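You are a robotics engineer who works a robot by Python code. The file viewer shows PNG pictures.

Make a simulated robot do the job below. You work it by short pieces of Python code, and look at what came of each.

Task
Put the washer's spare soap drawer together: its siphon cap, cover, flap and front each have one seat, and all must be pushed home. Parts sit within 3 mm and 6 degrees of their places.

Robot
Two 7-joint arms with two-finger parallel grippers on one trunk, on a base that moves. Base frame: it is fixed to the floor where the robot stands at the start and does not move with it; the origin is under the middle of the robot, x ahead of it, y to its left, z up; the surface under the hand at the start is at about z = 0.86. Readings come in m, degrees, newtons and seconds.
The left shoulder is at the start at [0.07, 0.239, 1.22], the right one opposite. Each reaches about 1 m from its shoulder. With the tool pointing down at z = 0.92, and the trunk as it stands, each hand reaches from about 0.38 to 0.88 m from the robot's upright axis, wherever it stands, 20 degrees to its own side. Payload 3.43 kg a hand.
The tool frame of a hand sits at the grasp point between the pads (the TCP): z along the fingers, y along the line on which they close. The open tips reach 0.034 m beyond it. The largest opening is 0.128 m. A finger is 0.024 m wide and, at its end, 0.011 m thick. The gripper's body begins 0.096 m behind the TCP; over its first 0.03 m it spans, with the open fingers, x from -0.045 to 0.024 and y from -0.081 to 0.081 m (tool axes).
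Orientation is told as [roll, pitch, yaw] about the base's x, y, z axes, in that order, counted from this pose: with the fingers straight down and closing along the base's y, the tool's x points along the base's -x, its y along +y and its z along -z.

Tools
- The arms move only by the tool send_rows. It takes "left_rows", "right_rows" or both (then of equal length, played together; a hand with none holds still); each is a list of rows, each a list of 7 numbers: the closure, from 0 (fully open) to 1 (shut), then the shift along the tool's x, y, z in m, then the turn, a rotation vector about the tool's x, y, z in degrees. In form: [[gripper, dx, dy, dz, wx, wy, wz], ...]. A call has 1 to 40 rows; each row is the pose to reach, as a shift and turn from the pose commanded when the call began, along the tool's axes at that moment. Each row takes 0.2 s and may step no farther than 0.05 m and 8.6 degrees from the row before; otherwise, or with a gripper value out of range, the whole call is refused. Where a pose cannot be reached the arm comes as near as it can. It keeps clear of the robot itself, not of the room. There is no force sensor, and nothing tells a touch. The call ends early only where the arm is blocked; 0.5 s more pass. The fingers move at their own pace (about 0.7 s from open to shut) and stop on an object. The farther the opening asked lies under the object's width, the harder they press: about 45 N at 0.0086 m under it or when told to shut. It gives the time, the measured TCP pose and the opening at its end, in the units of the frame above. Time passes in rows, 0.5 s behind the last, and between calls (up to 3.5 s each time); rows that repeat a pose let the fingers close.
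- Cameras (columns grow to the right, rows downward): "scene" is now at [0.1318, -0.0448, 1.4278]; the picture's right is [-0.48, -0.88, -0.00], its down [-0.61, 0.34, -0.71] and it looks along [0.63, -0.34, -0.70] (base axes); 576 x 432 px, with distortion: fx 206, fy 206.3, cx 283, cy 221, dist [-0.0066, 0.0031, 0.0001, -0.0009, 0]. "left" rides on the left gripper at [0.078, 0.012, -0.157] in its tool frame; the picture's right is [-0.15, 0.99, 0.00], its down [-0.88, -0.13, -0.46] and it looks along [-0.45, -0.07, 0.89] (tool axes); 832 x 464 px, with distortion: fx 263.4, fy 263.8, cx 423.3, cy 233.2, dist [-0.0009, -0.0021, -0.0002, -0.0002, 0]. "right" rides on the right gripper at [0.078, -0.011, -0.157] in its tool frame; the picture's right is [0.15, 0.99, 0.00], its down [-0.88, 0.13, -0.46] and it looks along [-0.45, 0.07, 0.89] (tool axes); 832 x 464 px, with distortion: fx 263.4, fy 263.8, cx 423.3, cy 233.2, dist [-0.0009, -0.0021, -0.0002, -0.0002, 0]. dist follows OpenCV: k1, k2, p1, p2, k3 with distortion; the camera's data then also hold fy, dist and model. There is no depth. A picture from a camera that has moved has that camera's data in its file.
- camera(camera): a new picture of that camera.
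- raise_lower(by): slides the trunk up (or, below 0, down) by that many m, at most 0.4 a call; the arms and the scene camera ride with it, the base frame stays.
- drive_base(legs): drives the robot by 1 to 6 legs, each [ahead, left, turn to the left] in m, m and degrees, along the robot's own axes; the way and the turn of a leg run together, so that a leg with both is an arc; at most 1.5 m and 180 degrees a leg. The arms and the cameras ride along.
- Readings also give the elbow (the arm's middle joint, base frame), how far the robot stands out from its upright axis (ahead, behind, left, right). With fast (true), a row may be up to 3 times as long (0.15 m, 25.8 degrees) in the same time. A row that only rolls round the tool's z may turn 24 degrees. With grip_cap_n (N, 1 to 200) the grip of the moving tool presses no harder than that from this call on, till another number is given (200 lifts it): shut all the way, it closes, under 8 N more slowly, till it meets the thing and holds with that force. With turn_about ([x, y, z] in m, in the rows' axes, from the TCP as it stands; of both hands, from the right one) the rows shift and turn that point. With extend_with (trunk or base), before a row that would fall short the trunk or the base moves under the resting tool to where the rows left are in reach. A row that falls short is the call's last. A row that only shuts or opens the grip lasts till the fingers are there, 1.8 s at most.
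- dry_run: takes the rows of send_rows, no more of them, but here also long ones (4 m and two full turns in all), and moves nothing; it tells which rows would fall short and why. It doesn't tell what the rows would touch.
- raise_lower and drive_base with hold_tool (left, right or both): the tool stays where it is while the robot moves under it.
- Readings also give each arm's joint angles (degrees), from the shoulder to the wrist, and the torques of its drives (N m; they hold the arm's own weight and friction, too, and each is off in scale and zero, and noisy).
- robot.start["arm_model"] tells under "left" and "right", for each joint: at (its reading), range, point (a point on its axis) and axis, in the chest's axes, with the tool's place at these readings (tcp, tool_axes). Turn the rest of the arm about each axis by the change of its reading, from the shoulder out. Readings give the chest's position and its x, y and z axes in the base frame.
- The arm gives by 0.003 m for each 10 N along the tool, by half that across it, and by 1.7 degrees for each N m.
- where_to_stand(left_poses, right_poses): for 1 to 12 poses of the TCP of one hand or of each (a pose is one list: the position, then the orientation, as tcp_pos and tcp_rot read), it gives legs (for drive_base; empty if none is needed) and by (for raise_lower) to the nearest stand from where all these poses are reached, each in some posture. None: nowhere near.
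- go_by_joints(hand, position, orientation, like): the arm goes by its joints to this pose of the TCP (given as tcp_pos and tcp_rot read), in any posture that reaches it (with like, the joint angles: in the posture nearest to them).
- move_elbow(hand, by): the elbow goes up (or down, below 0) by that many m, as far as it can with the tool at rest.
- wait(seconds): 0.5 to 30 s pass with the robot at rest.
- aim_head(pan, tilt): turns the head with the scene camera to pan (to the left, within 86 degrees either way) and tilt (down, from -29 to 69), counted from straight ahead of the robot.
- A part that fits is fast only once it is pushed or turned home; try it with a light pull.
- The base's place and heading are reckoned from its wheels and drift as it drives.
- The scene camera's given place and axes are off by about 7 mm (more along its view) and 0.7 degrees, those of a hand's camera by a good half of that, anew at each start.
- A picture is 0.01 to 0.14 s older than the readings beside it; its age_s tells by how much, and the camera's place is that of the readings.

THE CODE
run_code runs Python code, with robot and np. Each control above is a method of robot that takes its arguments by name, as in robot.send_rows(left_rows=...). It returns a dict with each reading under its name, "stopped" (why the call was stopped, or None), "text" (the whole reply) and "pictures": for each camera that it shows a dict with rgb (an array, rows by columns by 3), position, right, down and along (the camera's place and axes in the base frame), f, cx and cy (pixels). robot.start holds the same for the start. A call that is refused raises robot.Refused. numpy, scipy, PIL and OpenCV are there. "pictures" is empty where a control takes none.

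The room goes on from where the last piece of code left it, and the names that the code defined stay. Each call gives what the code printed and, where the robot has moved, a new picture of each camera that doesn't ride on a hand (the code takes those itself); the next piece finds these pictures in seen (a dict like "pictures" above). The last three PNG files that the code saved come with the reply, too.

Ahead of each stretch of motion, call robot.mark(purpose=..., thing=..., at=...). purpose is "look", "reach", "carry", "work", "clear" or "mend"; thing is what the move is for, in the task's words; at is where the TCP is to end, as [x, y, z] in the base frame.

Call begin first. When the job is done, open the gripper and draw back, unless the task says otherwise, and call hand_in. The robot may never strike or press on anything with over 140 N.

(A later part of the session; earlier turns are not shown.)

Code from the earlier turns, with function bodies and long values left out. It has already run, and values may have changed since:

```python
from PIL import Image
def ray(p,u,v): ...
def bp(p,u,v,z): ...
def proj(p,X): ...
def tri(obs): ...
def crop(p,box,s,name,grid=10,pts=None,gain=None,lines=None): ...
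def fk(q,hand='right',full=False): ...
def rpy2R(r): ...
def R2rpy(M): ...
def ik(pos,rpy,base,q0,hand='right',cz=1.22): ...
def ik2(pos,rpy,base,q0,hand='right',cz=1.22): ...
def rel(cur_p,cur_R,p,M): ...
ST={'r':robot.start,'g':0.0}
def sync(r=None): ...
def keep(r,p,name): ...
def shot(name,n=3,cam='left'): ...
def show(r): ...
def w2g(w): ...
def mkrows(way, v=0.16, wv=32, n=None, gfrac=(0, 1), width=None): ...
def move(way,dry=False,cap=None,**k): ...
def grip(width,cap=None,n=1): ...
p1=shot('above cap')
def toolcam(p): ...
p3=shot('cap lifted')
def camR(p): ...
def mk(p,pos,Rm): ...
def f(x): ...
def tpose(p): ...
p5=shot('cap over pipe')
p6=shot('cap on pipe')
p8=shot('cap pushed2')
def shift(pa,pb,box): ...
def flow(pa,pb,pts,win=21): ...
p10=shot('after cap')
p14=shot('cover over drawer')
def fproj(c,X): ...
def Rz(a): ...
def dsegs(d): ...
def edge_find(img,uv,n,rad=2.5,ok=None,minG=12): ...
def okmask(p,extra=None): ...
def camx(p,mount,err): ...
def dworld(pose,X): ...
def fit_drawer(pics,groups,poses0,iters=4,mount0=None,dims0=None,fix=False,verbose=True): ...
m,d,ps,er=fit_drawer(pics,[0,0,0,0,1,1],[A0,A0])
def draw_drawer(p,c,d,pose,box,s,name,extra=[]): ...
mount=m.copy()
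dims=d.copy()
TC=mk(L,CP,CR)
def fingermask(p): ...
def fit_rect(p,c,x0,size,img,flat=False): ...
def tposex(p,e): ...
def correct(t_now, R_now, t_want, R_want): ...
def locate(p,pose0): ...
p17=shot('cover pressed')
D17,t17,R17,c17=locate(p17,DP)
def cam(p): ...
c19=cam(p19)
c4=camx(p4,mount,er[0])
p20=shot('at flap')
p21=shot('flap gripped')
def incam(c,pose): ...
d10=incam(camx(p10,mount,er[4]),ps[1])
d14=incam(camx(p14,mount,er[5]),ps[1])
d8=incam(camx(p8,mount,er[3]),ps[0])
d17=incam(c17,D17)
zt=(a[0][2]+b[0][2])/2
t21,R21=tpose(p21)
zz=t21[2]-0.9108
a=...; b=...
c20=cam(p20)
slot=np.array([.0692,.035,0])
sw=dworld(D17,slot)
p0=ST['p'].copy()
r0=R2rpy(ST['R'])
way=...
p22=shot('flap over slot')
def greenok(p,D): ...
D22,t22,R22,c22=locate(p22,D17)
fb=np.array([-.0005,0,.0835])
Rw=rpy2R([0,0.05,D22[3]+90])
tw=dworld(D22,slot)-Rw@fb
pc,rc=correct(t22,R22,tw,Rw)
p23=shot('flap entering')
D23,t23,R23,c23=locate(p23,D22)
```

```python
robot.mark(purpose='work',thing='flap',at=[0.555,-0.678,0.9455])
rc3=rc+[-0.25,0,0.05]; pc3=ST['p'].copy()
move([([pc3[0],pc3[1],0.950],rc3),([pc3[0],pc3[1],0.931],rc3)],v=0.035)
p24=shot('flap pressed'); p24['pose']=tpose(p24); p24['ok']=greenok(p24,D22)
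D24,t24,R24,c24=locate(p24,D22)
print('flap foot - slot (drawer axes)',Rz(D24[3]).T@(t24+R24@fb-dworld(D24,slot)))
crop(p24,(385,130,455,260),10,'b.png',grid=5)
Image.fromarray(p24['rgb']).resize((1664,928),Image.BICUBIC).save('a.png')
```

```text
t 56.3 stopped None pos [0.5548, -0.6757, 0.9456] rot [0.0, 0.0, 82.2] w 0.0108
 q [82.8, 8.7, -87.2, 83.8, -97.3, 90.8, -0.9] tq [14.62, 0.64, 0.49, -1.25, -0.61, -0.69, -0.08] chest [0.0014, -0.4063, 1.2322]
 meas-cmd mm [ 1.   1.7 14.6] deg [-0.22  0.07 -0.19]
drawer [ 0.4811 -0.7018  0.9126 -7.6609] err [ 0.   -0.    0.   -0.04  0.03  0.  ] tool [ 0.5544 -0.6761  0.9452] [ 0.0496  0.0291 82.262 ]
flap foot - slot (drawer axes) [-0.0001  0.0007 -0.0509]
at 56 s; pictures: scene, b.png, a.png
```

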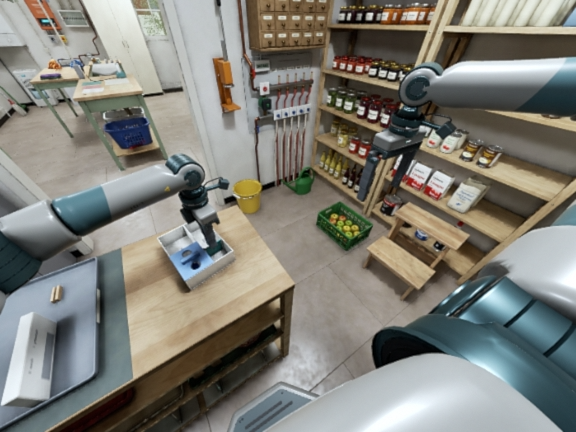

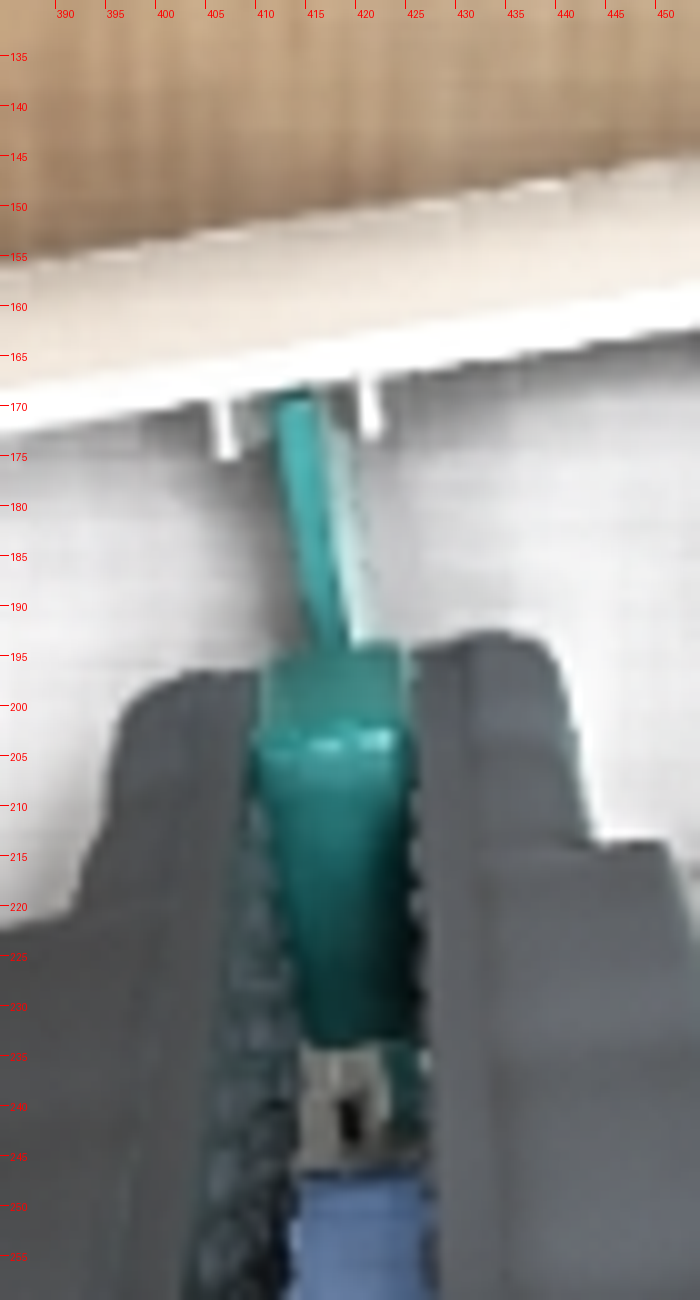

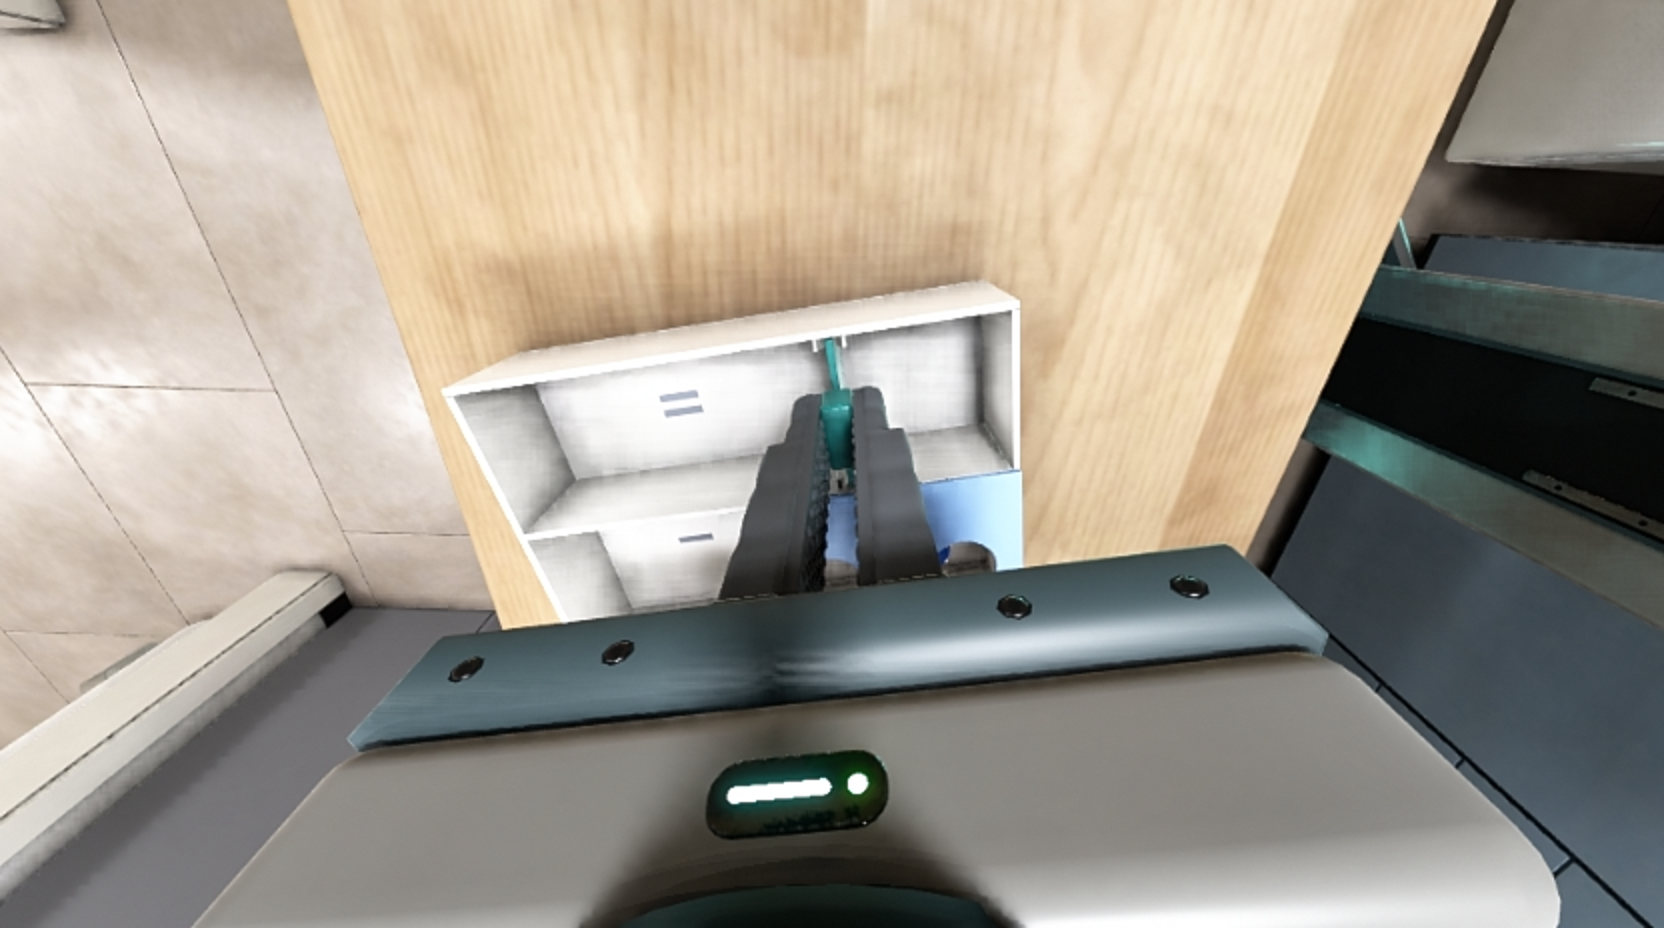

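```python
move([([pc3[0],pc3[1],0.9485],rc3)],v=0.035)
p25=shot('flap pull'); print(tpose(p25)[0])
print(flow(p24,p25,[(223,196),(508,151),(264,268),(340,202),(348,269),(414,172),(747,270)]))
crop(p1,(145,75,215,175),12,'a.png',grid=5,gain=(60,255))
crop(p1,(145,160,215,260),12,'b.png',grid=5,gain=(60,255))
crop(p3,(155,40,255,250),7,'c.png',grid=5,gain=(60,255))
```

```text
t 57.7 stopped None pos [0.5551, -0.6771, 0.9507] rot [0.0, 0.1, 82.2] w 0.0108
 q [83.3, 9.0, -86.9, 84.8, -97.0, 91.2, -0.3] tq [28.6, 0.8, 9.47, -0.41, -0.02, 0.16, -0.15] chest [0.0047, -0.4074, 1.2315]
 meas-cmd mm [1.3 0.3 2.2] deg [-0.32  0.09 -0.19]
[ 0.5552 -0.6772  0.9501]
[[ 3.65 -2.17]
 [-1.64 -1.57]
 [ 2.56 -3.09]
 [ 1.2  -1.8 ]
 [ 0.65 -2.53]
 [ 0.22 -1.8 ]
 [ 1.75  1.23]]
at 58 s; pictures: scene, a.png, b.png, c.png
```

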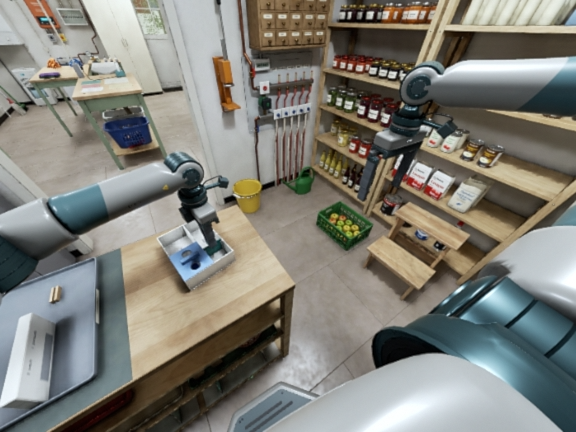

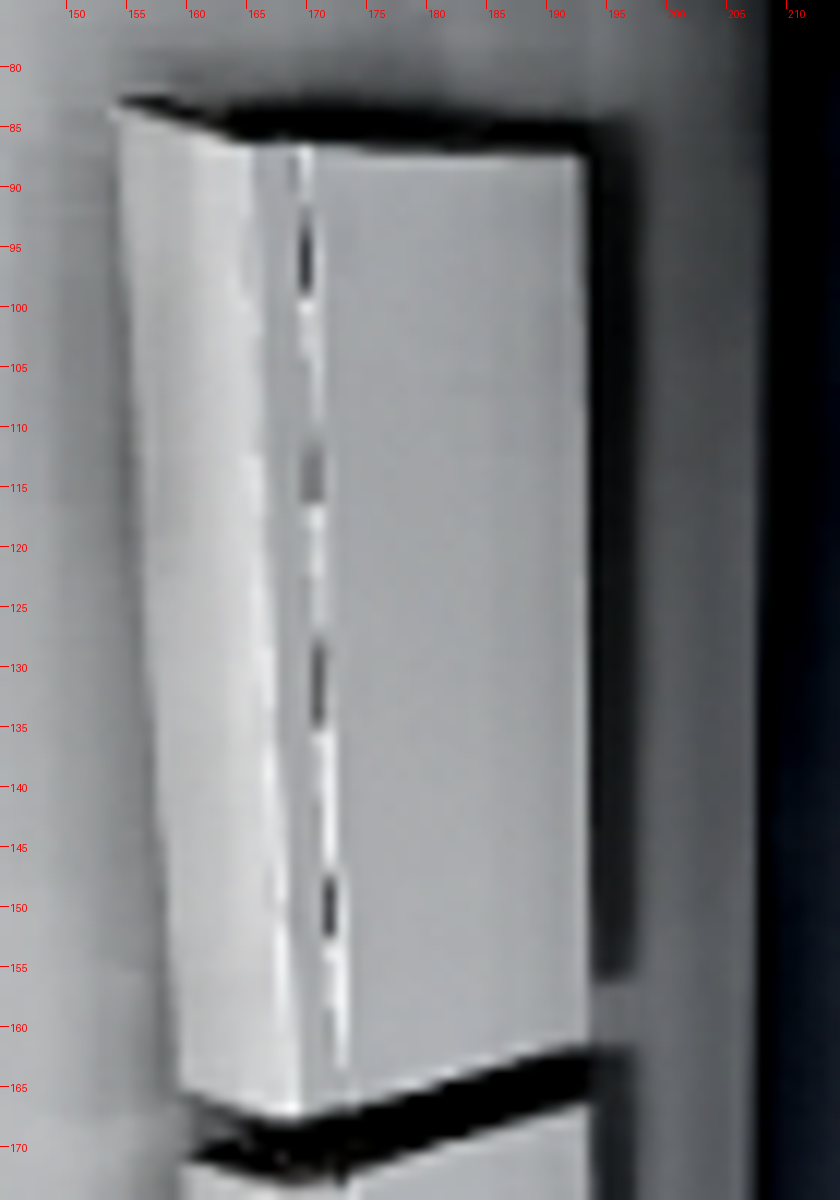

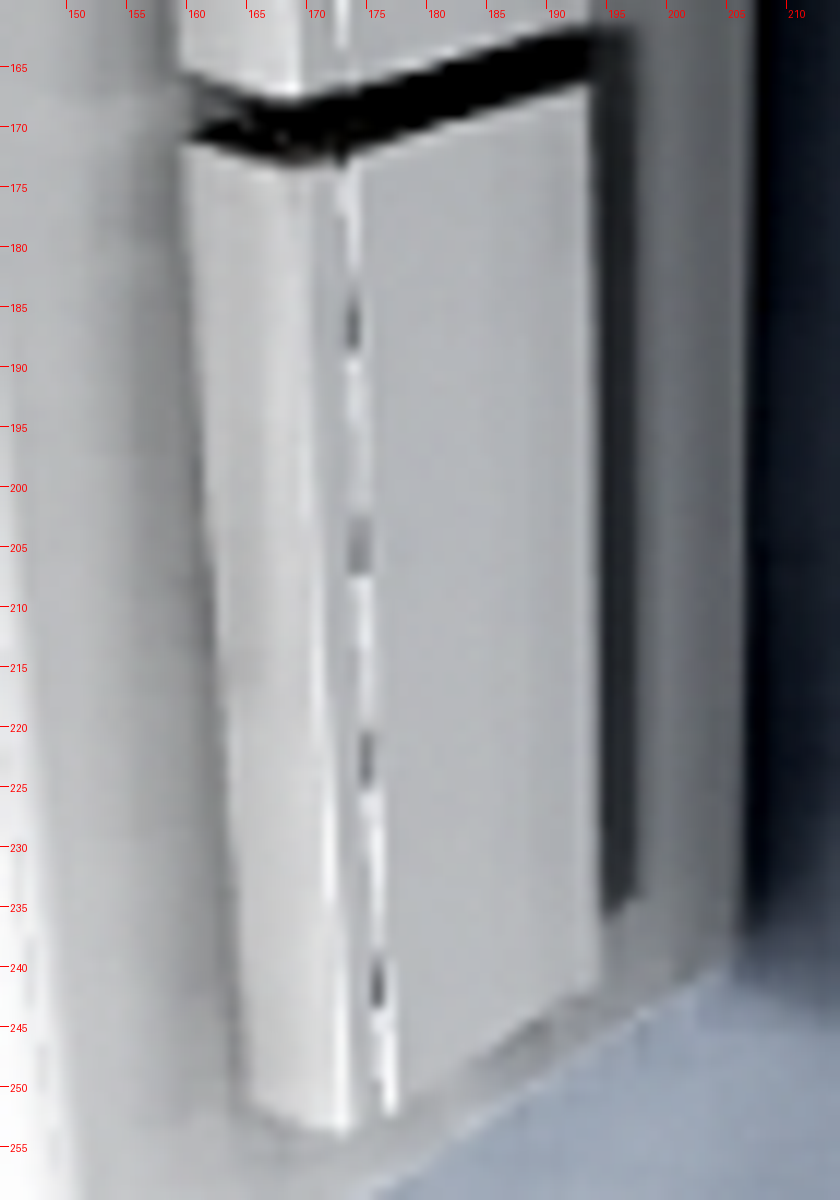

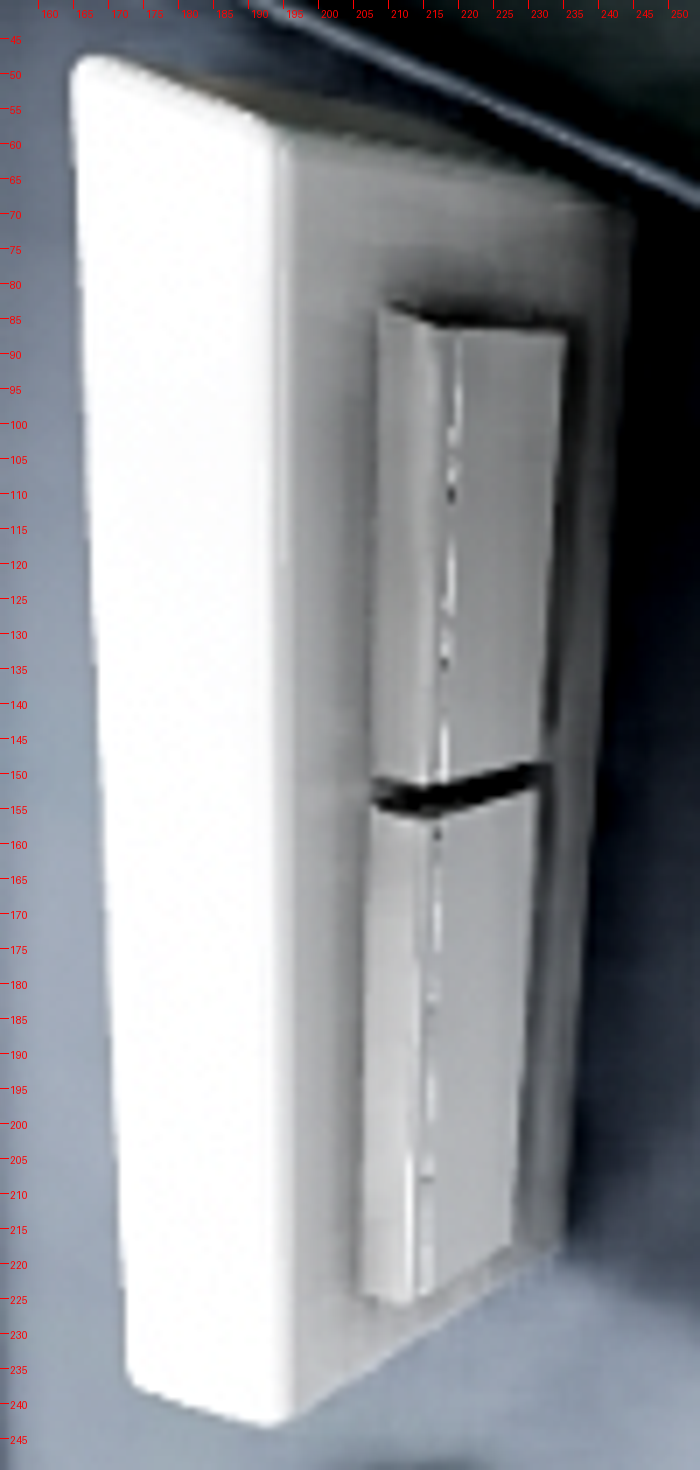

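```python
p25['pose']=tpose(p25); p25['ok']=greenok(p25,D22)
D25,t25,R25,c25=locate(p25,D22)
print('flap foot - slot (drawer axes)',Rz(D25[3]).T@(t25+R25@fb-dworld(D25,slot)))
d22=incam(c22,D22); d24=incam(c24,D24)
def blob(p,box):
    a=p['rgb'][box[1]:box[3],box[0]:box[2],0].astype(float); w=np.clip(np.percentile(a,70)-a-15,0,None); yy,xx=np.mgrid[box[1]:box[3],box[0]:box[2]]
    return (w*xx).sum()/w.sum(),(w*yy).sum()/w.sum()
ob=[(d10,*blob(p10,(336,225,352,245))),(d14,*blob(p14,(320,104,348,126))),(d17,*blob(p17,(286,102,320,127))),(d22,*blob(p22,(345,172,369,190))),(d24,*blob(p24,(326,192,356,212)))]
print('floor mark',tri(ob))
crop(p24,(395,155,440,200),22,'a.png',grid=5)
crop(p25,(395,155,440,200),22,'b.png',grid=5)
crop(p24,(400,220,440,260),24,'c.png',grid=5,gain=(0,200))
```

```text
drawer [ 0.4817 -0.7033  0.9132 -7.6654] err [ 0.   -0.    0.   -0.02  0.01  0.  ] tool [ 0.5552 -0.6772  0.9501] [ 0.026   0.1141 82.2592]
flap foot - slot (drawer axes) [ 0.0001  0.001  -0.0466]
floor mark (array([ 0.1486,  0.0355, -0.051 ]), [array([-0. ,  0.1]), array([0.1, 0.1]), array([0.1, 0.1]), array([ 0.1, -0.1]), array([-0.2,  0. ])])
at 58 s; pictures: a.png, b.png, c.png
```

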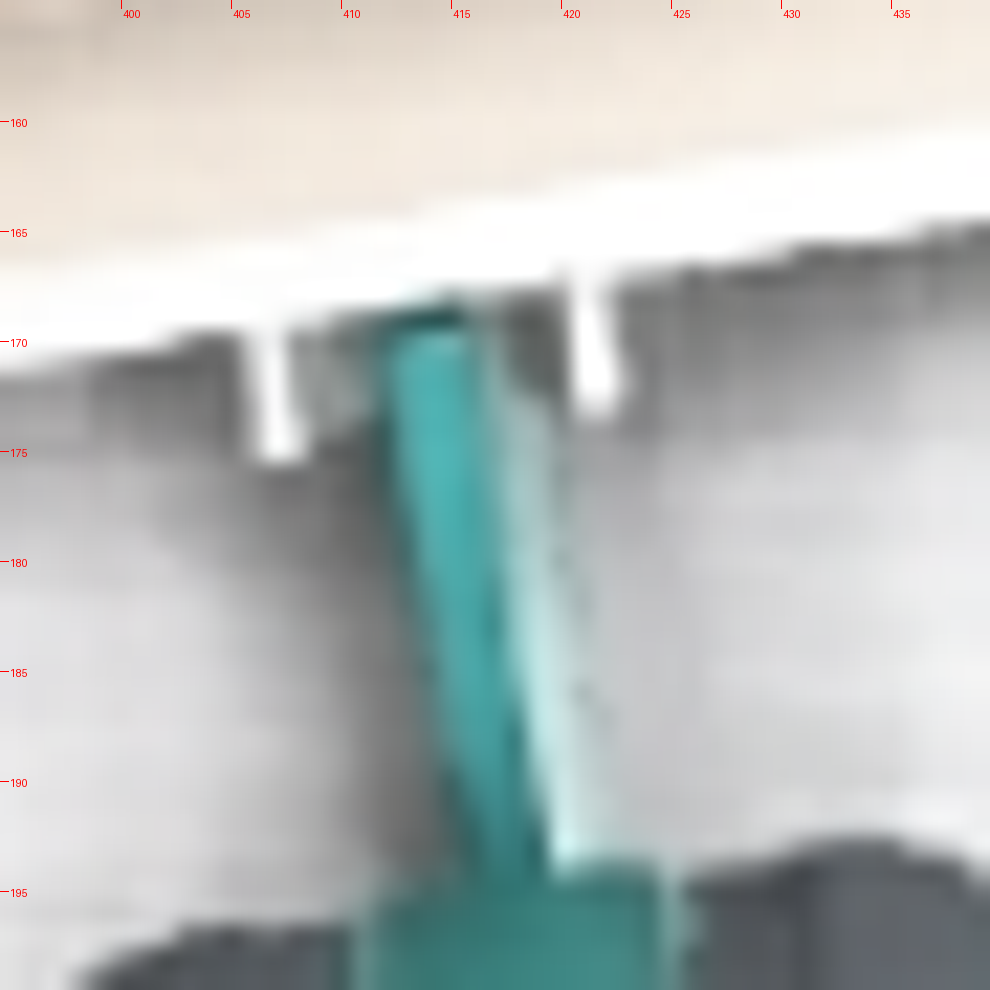

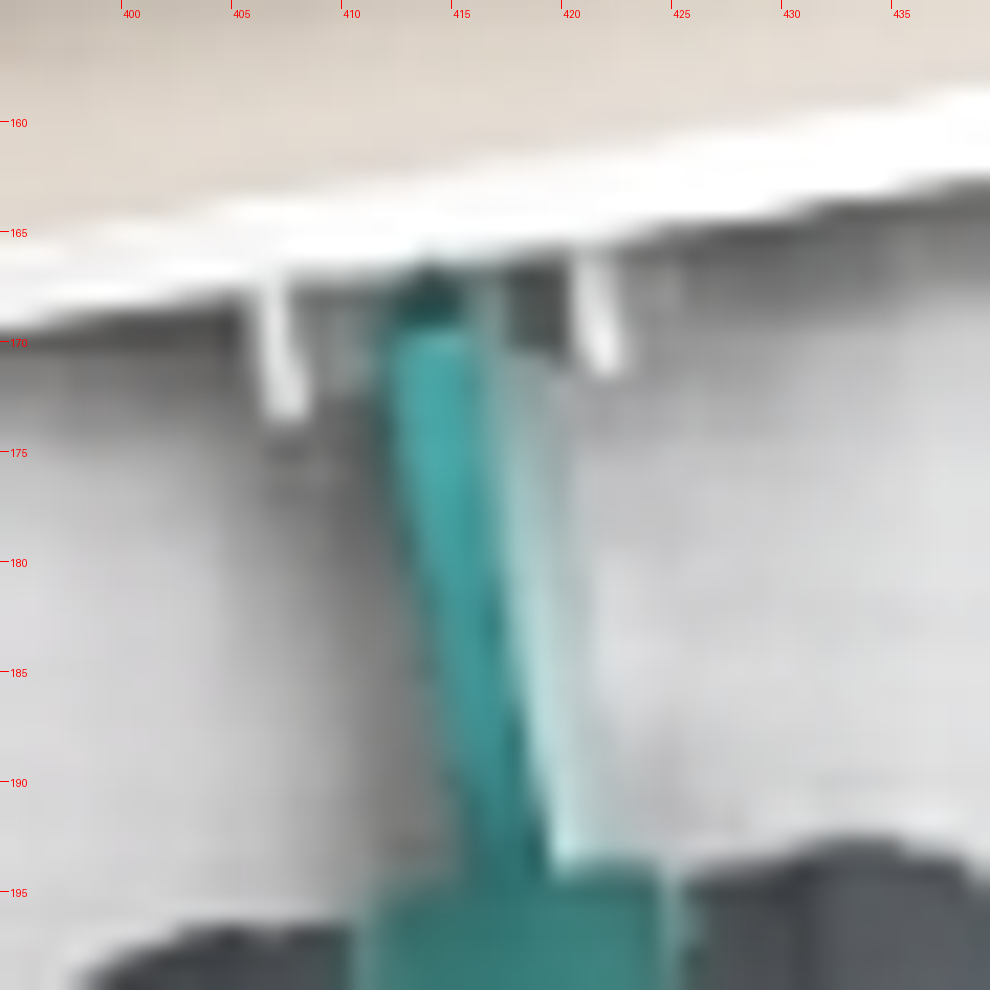

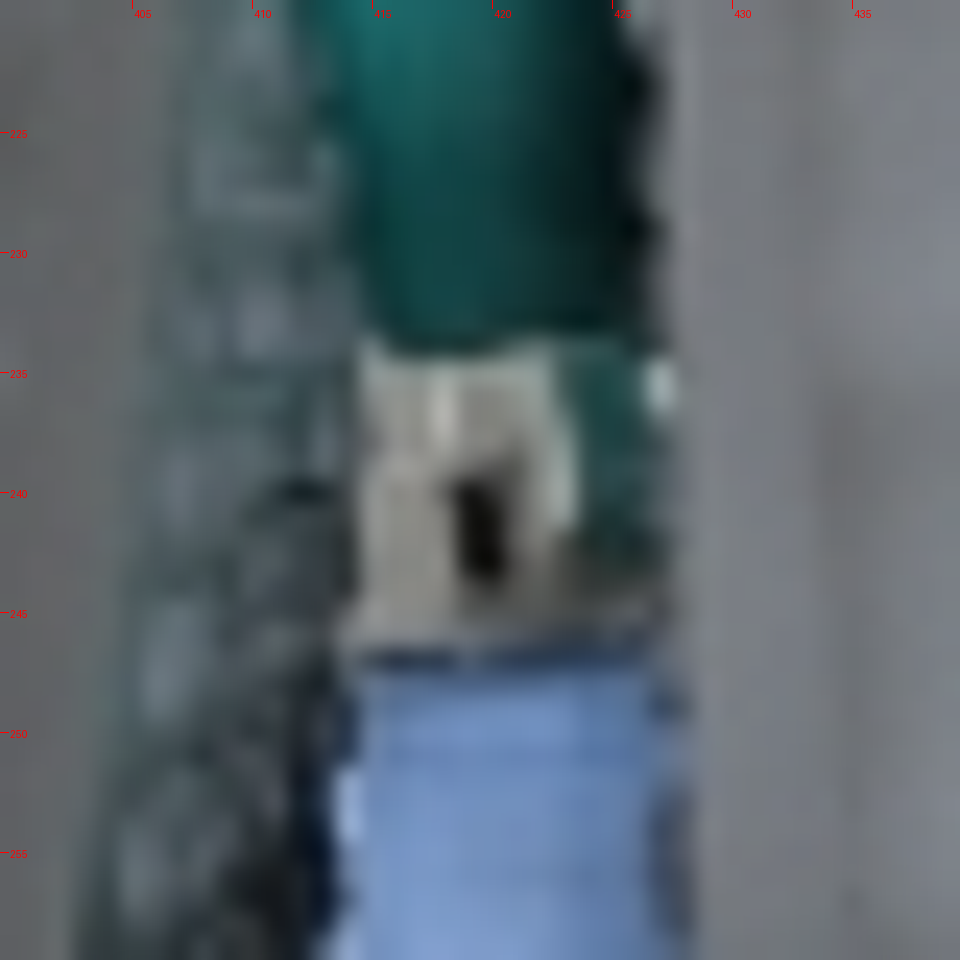

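```python
robot.mark(purpose='mend',thing='flap',at=[0.555,-0.677,0.945])
pc4=pc3+Rz(D25[3])@np.array([0,-0.0009,0])
move([([pc4[0],pc4[1],0.944],rc3),([pc4[0],pc4[1],0.924],rc3)],v=0.025)
p26=shot('flap pressed2'); p26['pose']=tpose(p26); p26['ok']=greenok(p26,D22)
D26,t26,R26,c26=locate(p26,D22)
print('flap foot - slot (drawer axes)',Rz(D26[3]).T@(t26+R26@fb-dworld(D26,slot)))
fp=[(223,196),(508,151),(264,268),(340,202),(348,269),(414,172),(747,270)]
print(flow(p24,p26,fp))
crop(p26,(395,155,440,200),22,'a.png',grid=5)
```

```text
t 59.3 stopped None pos [0.5565, -0.6775, 0.9456] rot [-0.3, -0.2, 82.3] w 0.0108
 q [82.8, 8.3, -87.3, 83.4, -97.5, 90.8, -0.9] tq [6.48, -0.87, -3.36, -1.68, -0.26, -1.74, -0.15] chest [0.0011, -0.4048, 1.2326]
 meas-cmd mm [ 2.8  0.8 21.6] deg [-0.06 -0.25 -0.09]
drawer [ 0.4826 -0.7022  0.9131 -7.6116] err [ 0.   -0.    0.   -0.04  0.02  0.  ] tool [ 0.5556 -0.6773  0.9455] [-0.3186 -0.09   82.3339]
flap foot - slot (drawer axes) [ 0.0003 -0.     -0.0511]
[[1.19 0.78]
 [0.   1.4 ]
 [0.81 0.37]
 [0.52 0.58]
 [0.39 0.19]
 [0.12 1.3 ]
 [3.95 2.22]]
at 59 s; pictures: scene, a.png
```

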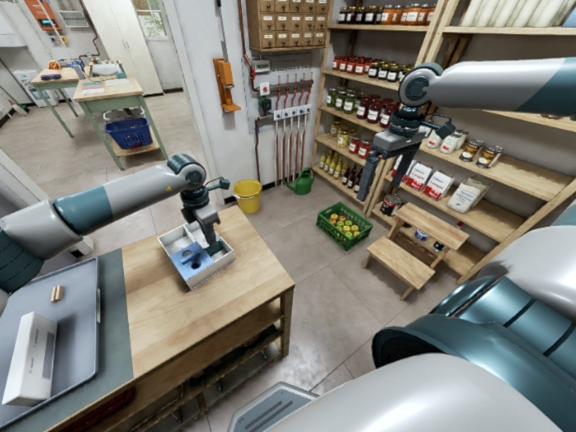

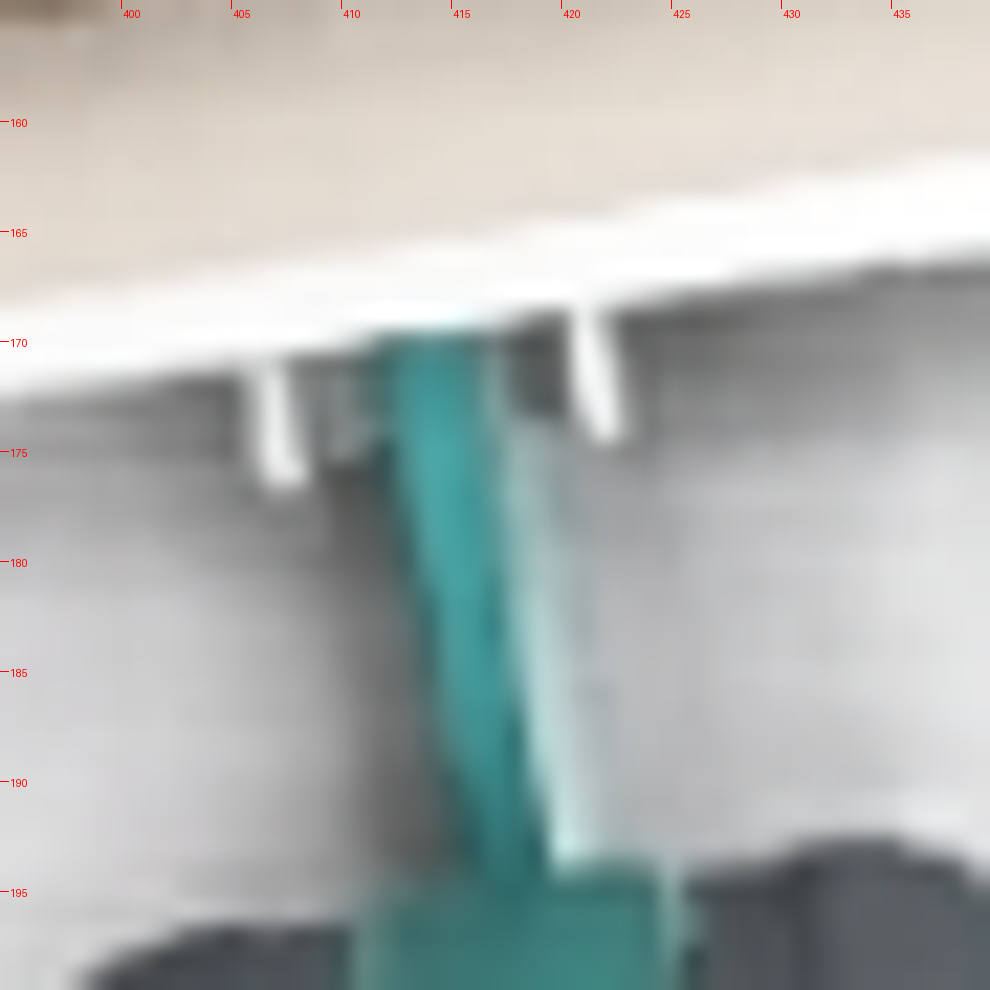

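```python
def state(name):
    p=shot(name); p['pose']=tpose(p); p['ok']=greenok(p,D22)
    D,t,Rm,c=locate(p,D22)
    print('flap foot - slot',Rz(D[3]).T@(t+Rm@fb-dworld(D,slot))*1000); return p
wood=[(300,60),(600,100),(650,200),(200,60),(450,60)]
move([([pc4[0],pc4[1],0.9425],rc3)],v=0.04)
p27=state('flap eased'); print(flow(p26,p27,fp).tolist()); print(flow(p26,p27,wood,win=61).tolist())
move([([pc4[0],pc4[1],0.9452],rc3)],n=2)
p28=state('flap pull 1'); print(flow(p27,p28,fp).tolist()); print(flow(p27,p28,wood,win=61).tolist())
```

```text
t 60.2 stopped None pos [0.557, -0.6778, 0.9459] rot [0.0, 0.0, 82.4] w 0.0108
 q [83.0, 8.6, -87.2, 84.1, -97.2, 91.0, -0.5] tq [25.79, 0.14, 7.9, 0.05, 0.01, -0.47, -0.14] chest [0.0038, -0.4078, 1.2319]
 meas-cmd mm [3.3 0.5 3.4] deg [-0.22  0.07  0.01]
drawer [ 0.4825 -0.7028  0.9129 -7.5716] err [ 0.   -0.    0.   -0.02  0.02  0.  ] tool [ 0.556  -0.6781  0.9454] [ 0.0311  0.025  82.364 ]
flap foot - slot [  0.4232  -0.3231 -50.9313]
[[-0.029999999329447746, 0.5099999904632568], [0.49000000953674316, 0.07000000029802322], [0.18000000715255737, 0.550000011920929], [0.1599999964237213, 0.33000001311302185], [0.1899999976158142, 0.4000000059604645], [0.44999998807907104, 0.18000000715255737], [-3.390000104904175, -1.350000023841858]]
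[[-0.07999999821186066, -1.4299999475479126], [-1.0800000429153442, 0.9399999976158142], [-1.399999976158142, -0.05999999865889549], [-0.7300000190734863, -1.399999976158142], [-0.10999999940395355, 0.9900000095367432]]
t 60.8 stopped None pos [0.557, -0.6779, 0.9461] rot [0.0, 0.0, 82.3] w 0.0108
 q [83.0, 8.7, -87.2, 84.3, -97.2, 91.0, -0.5] tq [29.46, -0.2, 10.03, -0.01, 0.09, -0.23, -0.05] chest [0.0043, -0.4083, 1.2323]
 meas-cmd mm [3.3 0.4 0.9] deg [-0.22  0.07 -0.09]
drawer [ 0.4826 -0.7029  0.9129 -7.5932] err [ 0.   -0.    0.   -0.02  0.02  0.  ] tool [ 0.5561 -0.6782  0.9456] [ 0.0437  0.0157 82.2979]
flap foot - slot [  0.314   -0.3377 -50.7512]
[[0.10000000149011612, 0.10999999940395355], [-0.18000000715255737, -0.09000000357627869], [0.07000000029802322, 0.05999999865889549], [-0.07999999821186066, 0.009999999776482582], [-0.09000000357627869, -0.07999999821186066], [-0.009999999776482582, -0.07000000029802322], [0.6200000047683716, 0.7200000286102295]]
[[3.5, 20.239999771118164], [0.15000000596046448, -0.9300000071525574], [-0.1599999964237213, -0.17000000178813934], [2.9800000190734863, 10.09000015258789], [0.10999999940395355, -0.7300000190734863]]
at 61 s; pictures: scene
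```

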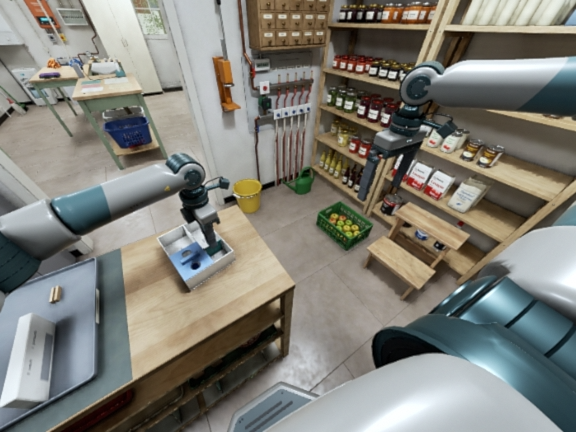

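```python
move([([pc4[0],pc4[1],0.9467],rc3)],n=2)
p29=state('flap pull 2'); print(flow(p28,p29,fp).astype(float).round(2).tolist())
```

```text
t 61.5 stopped None pos [0.5556, -0.6791, 0.9473] rot [0.0, 0.0, 82.3] w 0.0108
 q [83.2, 8.7, -87.1, 84.5, -97.1, 91.0, -0.3] tq [29.14, 1.43, 10.3, 0.54, 0.13, 0.04, -0.09] chest [0.0042, -0.4075, 1.2322]
 meas-cmd mm [ 1.9 -0.8  0.6] deg [-0.22  0.07 -0.09]
drawer [ 0.4821 -0.7044  0.9128 -7.5358] err [ 0.   -0.    0.   -0.02  0.01  0.  ] tool [ 0.555  -0.6795  0.9477] [ 0.027   0.0434 82.3196]
flap foot - slot [ -0.2918  -0.354  -48.6008]
[[1.21, -0.7], [-1.84, -0.52], [0.67, -1.34], [0.09, -0.62], [-0.06, -0.95], [-0.62, -0.77], [0.09, 0.05]]
at 61 s; pictures: scene
```

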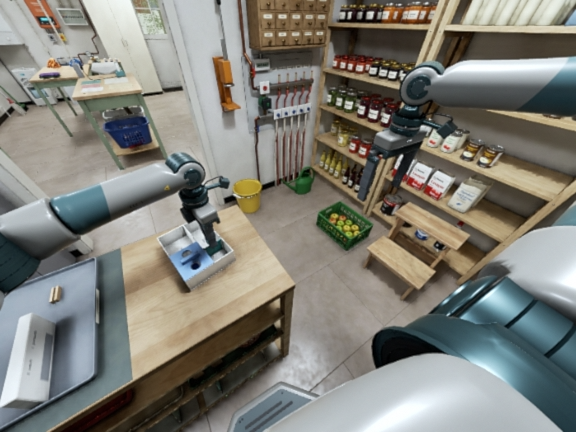

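```python
pc5=pc4+[-0.0005,0.0003,0]
move([([pc5[0],pc5[1],0.931],rc3)],v=0.03)
p30=state('flap pressed3')
move([([pc5[0],pc5[1],0.9425],rc3)],v=0.04)
grip(0,cap=1,n=2)
p31=state('flap light grip')
move([([pc5[0],pc5[1],0.950],rc3)],v=0.015)
p32=state('flap light pull')
print(flow(p31,p32,fp+[(417,203)],win=11).astype(float).round(2).tolist())
crop(p31,(395,155,440,245),12,'a.png',grid=5);crop(p32,(395,155,440,245),12,'b.png',grid=5)
```

```text
t 62.4 stopped None pos [0.5543, -0.6765, 0.9447] rot [-0.5, 0.0, 82.3] w 0.0108
 q [82.9, 8.6, -87.3, 84.1, -97.6, 90.7, -0.5] tq [13.91, 0.07, 1.02, -1.07, 0.18, -0.73, -0.22] chest [0.0032, -0.4064, 1.2326]
 meas-cmd mm [ 1.1  1.5 13.7] deg [-0.29 -0.42 -0.09]
drawer [ 0.4811 -0.7025  0.9119 -7.5395] err [ 0.   -0.    0.   -0.03  0.02  0.  ] tool [ 0.5539 -0.6772  0.9445] [-0.396   0.0351 82.3305]
flap foot - slot [  0.1736   0.0271 -50.9657]
t 63.2 stopped None pos [0.5561, -0.6775, 0.9455] rot [-0.1, 0.1, 82.2] w 0.0108
 q [83.0, 8.7, -87.1, 84.3, -97.2, 90.9, -0.5] tq [26.31, 0.41, 7.39, 0.11, -0.05, 0.09, -0.04] chest [0.0044, -0.4066, 1.2325]
 meas-cmd mm [2.9 0.5 3. ] deg [-0.33 -0.01 -0.19]
t 64.2 stopped None pos [0.5556, -0.6773, 0.9455] rot [-0.2, 0.1, 82.4] w 0.0117
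 q [83.0, 8.8, -87.2, 84.6, -97.4, 90.8, -0.2] tq [26.71, 0.88, 8.08, 0.53, 0.07, 0.03, -0.01] chest [0.0046, -0.4066, 1.2328]
 meas-cmd mm [2.4 0.7 3. ] deg [-0.35 -0.11  0.01]
drawer [ 0.4819 -0.7031  0.9129 -7.4933] err [ 0.   -0.    0.   -0.02  0.01  0.  ] tool [ 0.5547 -0.6777  0.9455] [-0.2047  0.0815 82.3907]
flap foot - slot [ -0.0259   0.0646 -50.9073]
t 65.4 stopped None pos [0.5541, -0.6775, 0.9518] rot [-0.2, 0.0, 82.4] w 0.0118
 q [83.4, 8.8, -87.0, 84.9, -97.0, 91.2, 0.1] tq [29.19, 1.71, 9.74, 0.48, 0.13, 0.1, -0.09] chest [0.0049, -0.4067, 1.2328]
 meas-cmd mm [0.9 0.5 1.8] deg [-0.25 -0.13  0.01]
drawer [ 0.4816 -0.703   0.9133 -7.5057] err [ 0.   -0.    0.   -0.03  0.01  0.  ] tool [ 0.5538 -0.6774  0.9512] [-0.1863  0.0557 82.3952]
flap foot - slot [ -0.666    0.251  -45.5911]
[[3.81, -2.28], [-2.65, -1.57], [2.32, -3.65], [0.18, -1.84], [6.42, -3.49], [-0.27, -1.65], [-81.2, -54.89], [0.02, -0.14]]
at 65 s; pictures: scene, a.png, b.png
```

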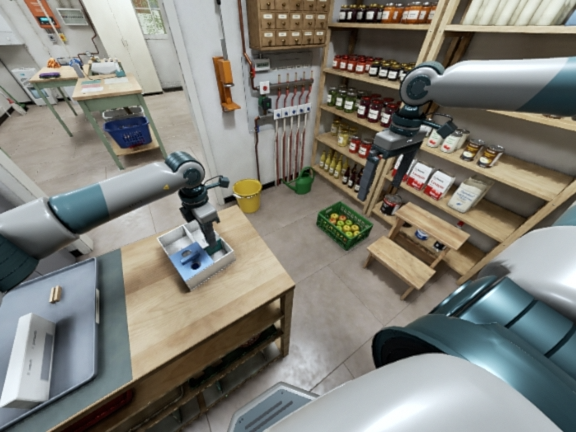

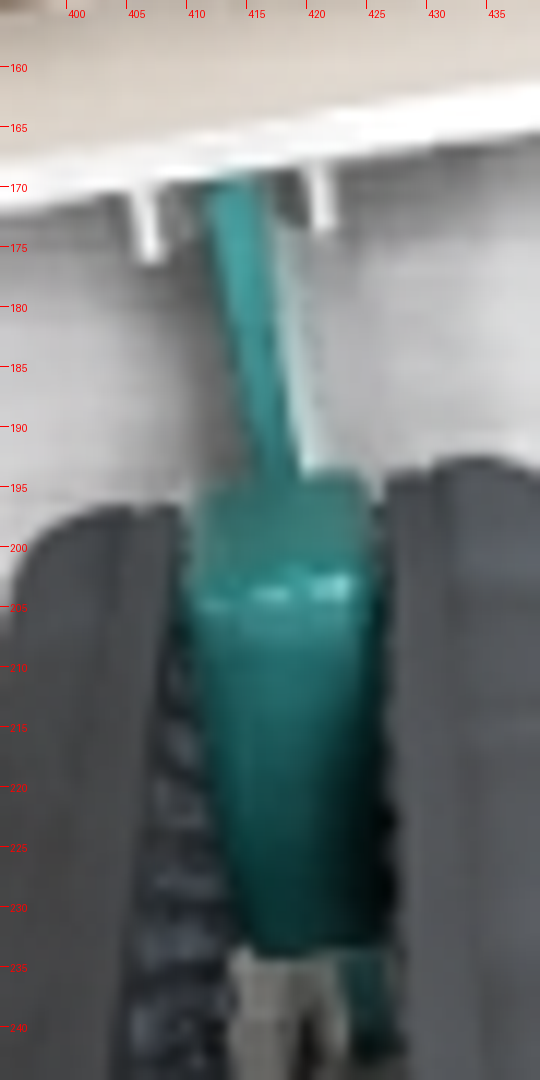

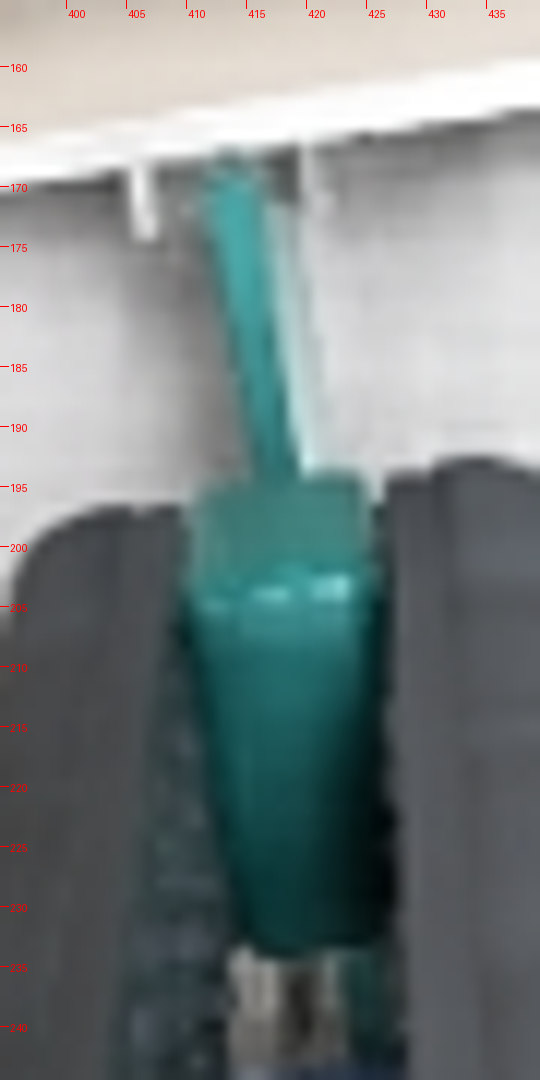

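```python
grip(0.02,cap=200)
p33=state('flap let go')
print(flow(p32,p33,fp[:4]+[(417,203),(420,233)],win=11).astype(float).round(2).tolist())
crop(p33,(395,155,440,255),12,'a.png',grid=5)
crop(p20,(395,155,440,255),12,'b.png',grid=5)
```

```text
t 65.9 stopped None pos [0.5535, -0.6789, 0.9512] rot [-0.3, -0.1, 82.3] w 0.0194
 q [83.4, 8.7, -87.0, 84.7, -97.0, 91.3, 0.0] tq [28.35, 0.77, 9.49, -0.03, -0.03, -0.04, -0.09] chest [0.0048, -0.4068, 1.2328]
 meas-cmd mm [ 0.3 -0.9  1.2] deg [-0.16 -0.24 -0.09]
drawer [ 0.4818 -0.7033  0.9128 -7.5445] err [ 0.   -0.    0.   -0.02  0.01  0.  ] tool [ 0.5538 -0.6784  0.9507] [-0.2281 -0.0122 82.3358]
flap foot - slot [ -0.7432  -0.3003 -45.5874]
[[0.52, 0.87], [-0.17, 0.92], [0.45, 0.58], [-8.92, 1.34], [3.22, -2.17], [0.54, -2.96]]
at 66 s; pictures: scene, a.png, b.png
```

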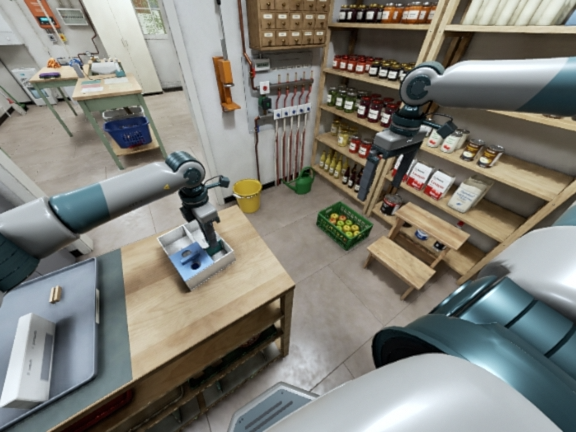

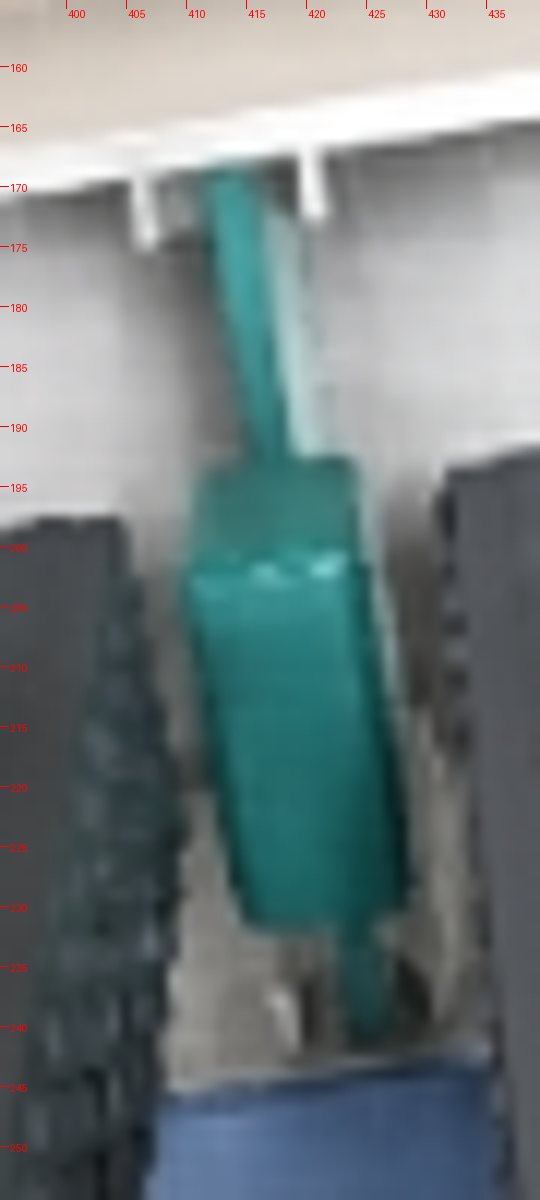

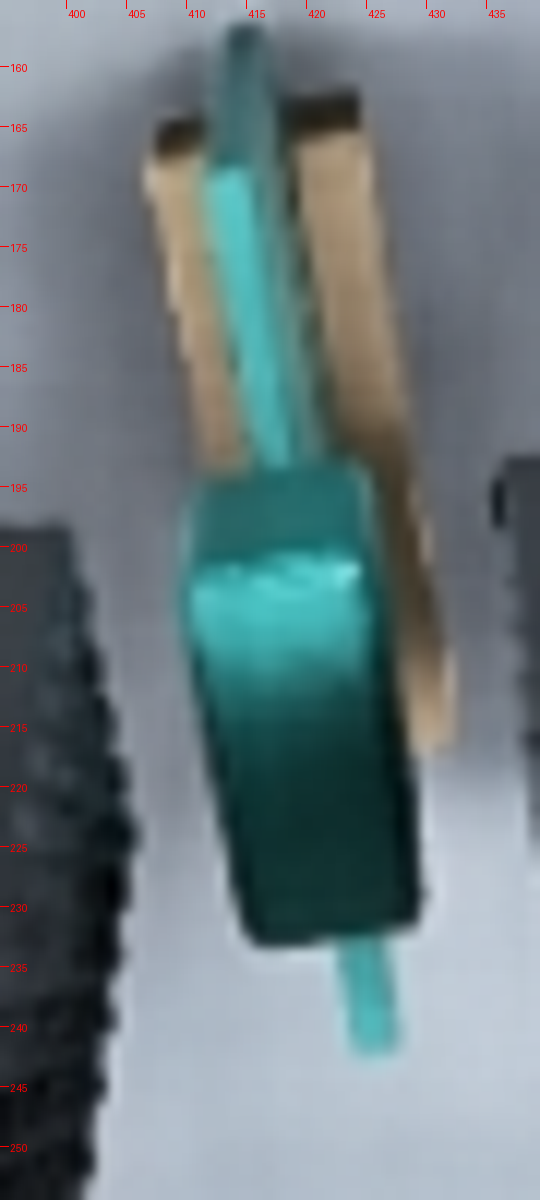

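```python
c8=camx(p8,mount,er[3]); c6=camx(p6,mount,er[2]); c5=camx(p5,mount,er[1])
fc=np.array([0.7846,-0.2919,0]); fu=Rz(-18.4)@[1,0,0]; fn=Rz(-18.4)@[0,1,0]
def onplane(c,u,v,off):
    o,d_=ray(c,u,v); s_=((fc+fn*off-o)@fn)/(d_@fn); X=o+s_*d_; return np.round([(X-fc)@fu*1000,X[2]*1000],1)
for nm,u,v,o in [('top near',821.8,345.3,-.0013),('top far',778,389.3,-.0013),('chamfer top',767,310.5,-.0013),('chamfer foot',760.3,309,-.0013),('foot',757.5,312,-.0013),('far low',731.5,349.5,-.0013),('block foot',752,312.5,-.0065),('block foot',727,344,-.0065),('block top',770.5,321.5,-.002)]:
    print(nm,onplane(c8,u,v,o))
p33c=camx(p33,mount,np.zeros(6)); D33,t33,R33,c33=locate(p33,D22); d33=incam(c33,D33)
def onu(c,u,v,uu):
    o,d_=ray(c,u,v); return np.round((o+d_*(uu-o[0])/d_[0])*1000,1)
for z in (.0160,.0170,.018): print(z,bp(d33,417.3,201,z)*1000,bp(d33,421.5,231.5,z)*1000)
crop(p8,(745,298,785,330),26,'a.png',grid=5,gain=(0,200))
crop(p8,(718,330,758,362),26,'b.png',grid=5,gain=(0,220))
```

```text
top near [-30.9 911.8]
top far [ 32.4 912.2]
chamfer top [-30.9 867.5]
chamfer foot [-28.4 862.6]
foot [-23.9 862.3]
far low [ 31.3 865.1]
block foot [-22.8 862.1]
block foot [ 25.9 861.9]
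block top [-23.3 875.5]
drawer [ 0.4818 -0.7033  0.9128 -7.5445] err [ 0.   -0.    0.   -0.02  0.01  0.  ] tool [ 0.5538 -0.6784  0.9507] [-0.2281 -0.0122 82.3358]
0.016 [68.429 22.944 16.   ] [69.2311 47.9443 16.    ]
0.017 [68.3464 22.5849 17.    ] [69.1441 47.4474 17.    ]
0.018 [68.2637 22.2258 18.    ] [69.057  46.9505 18.    ]
at 66 s; pictures: a.png, b.png
```

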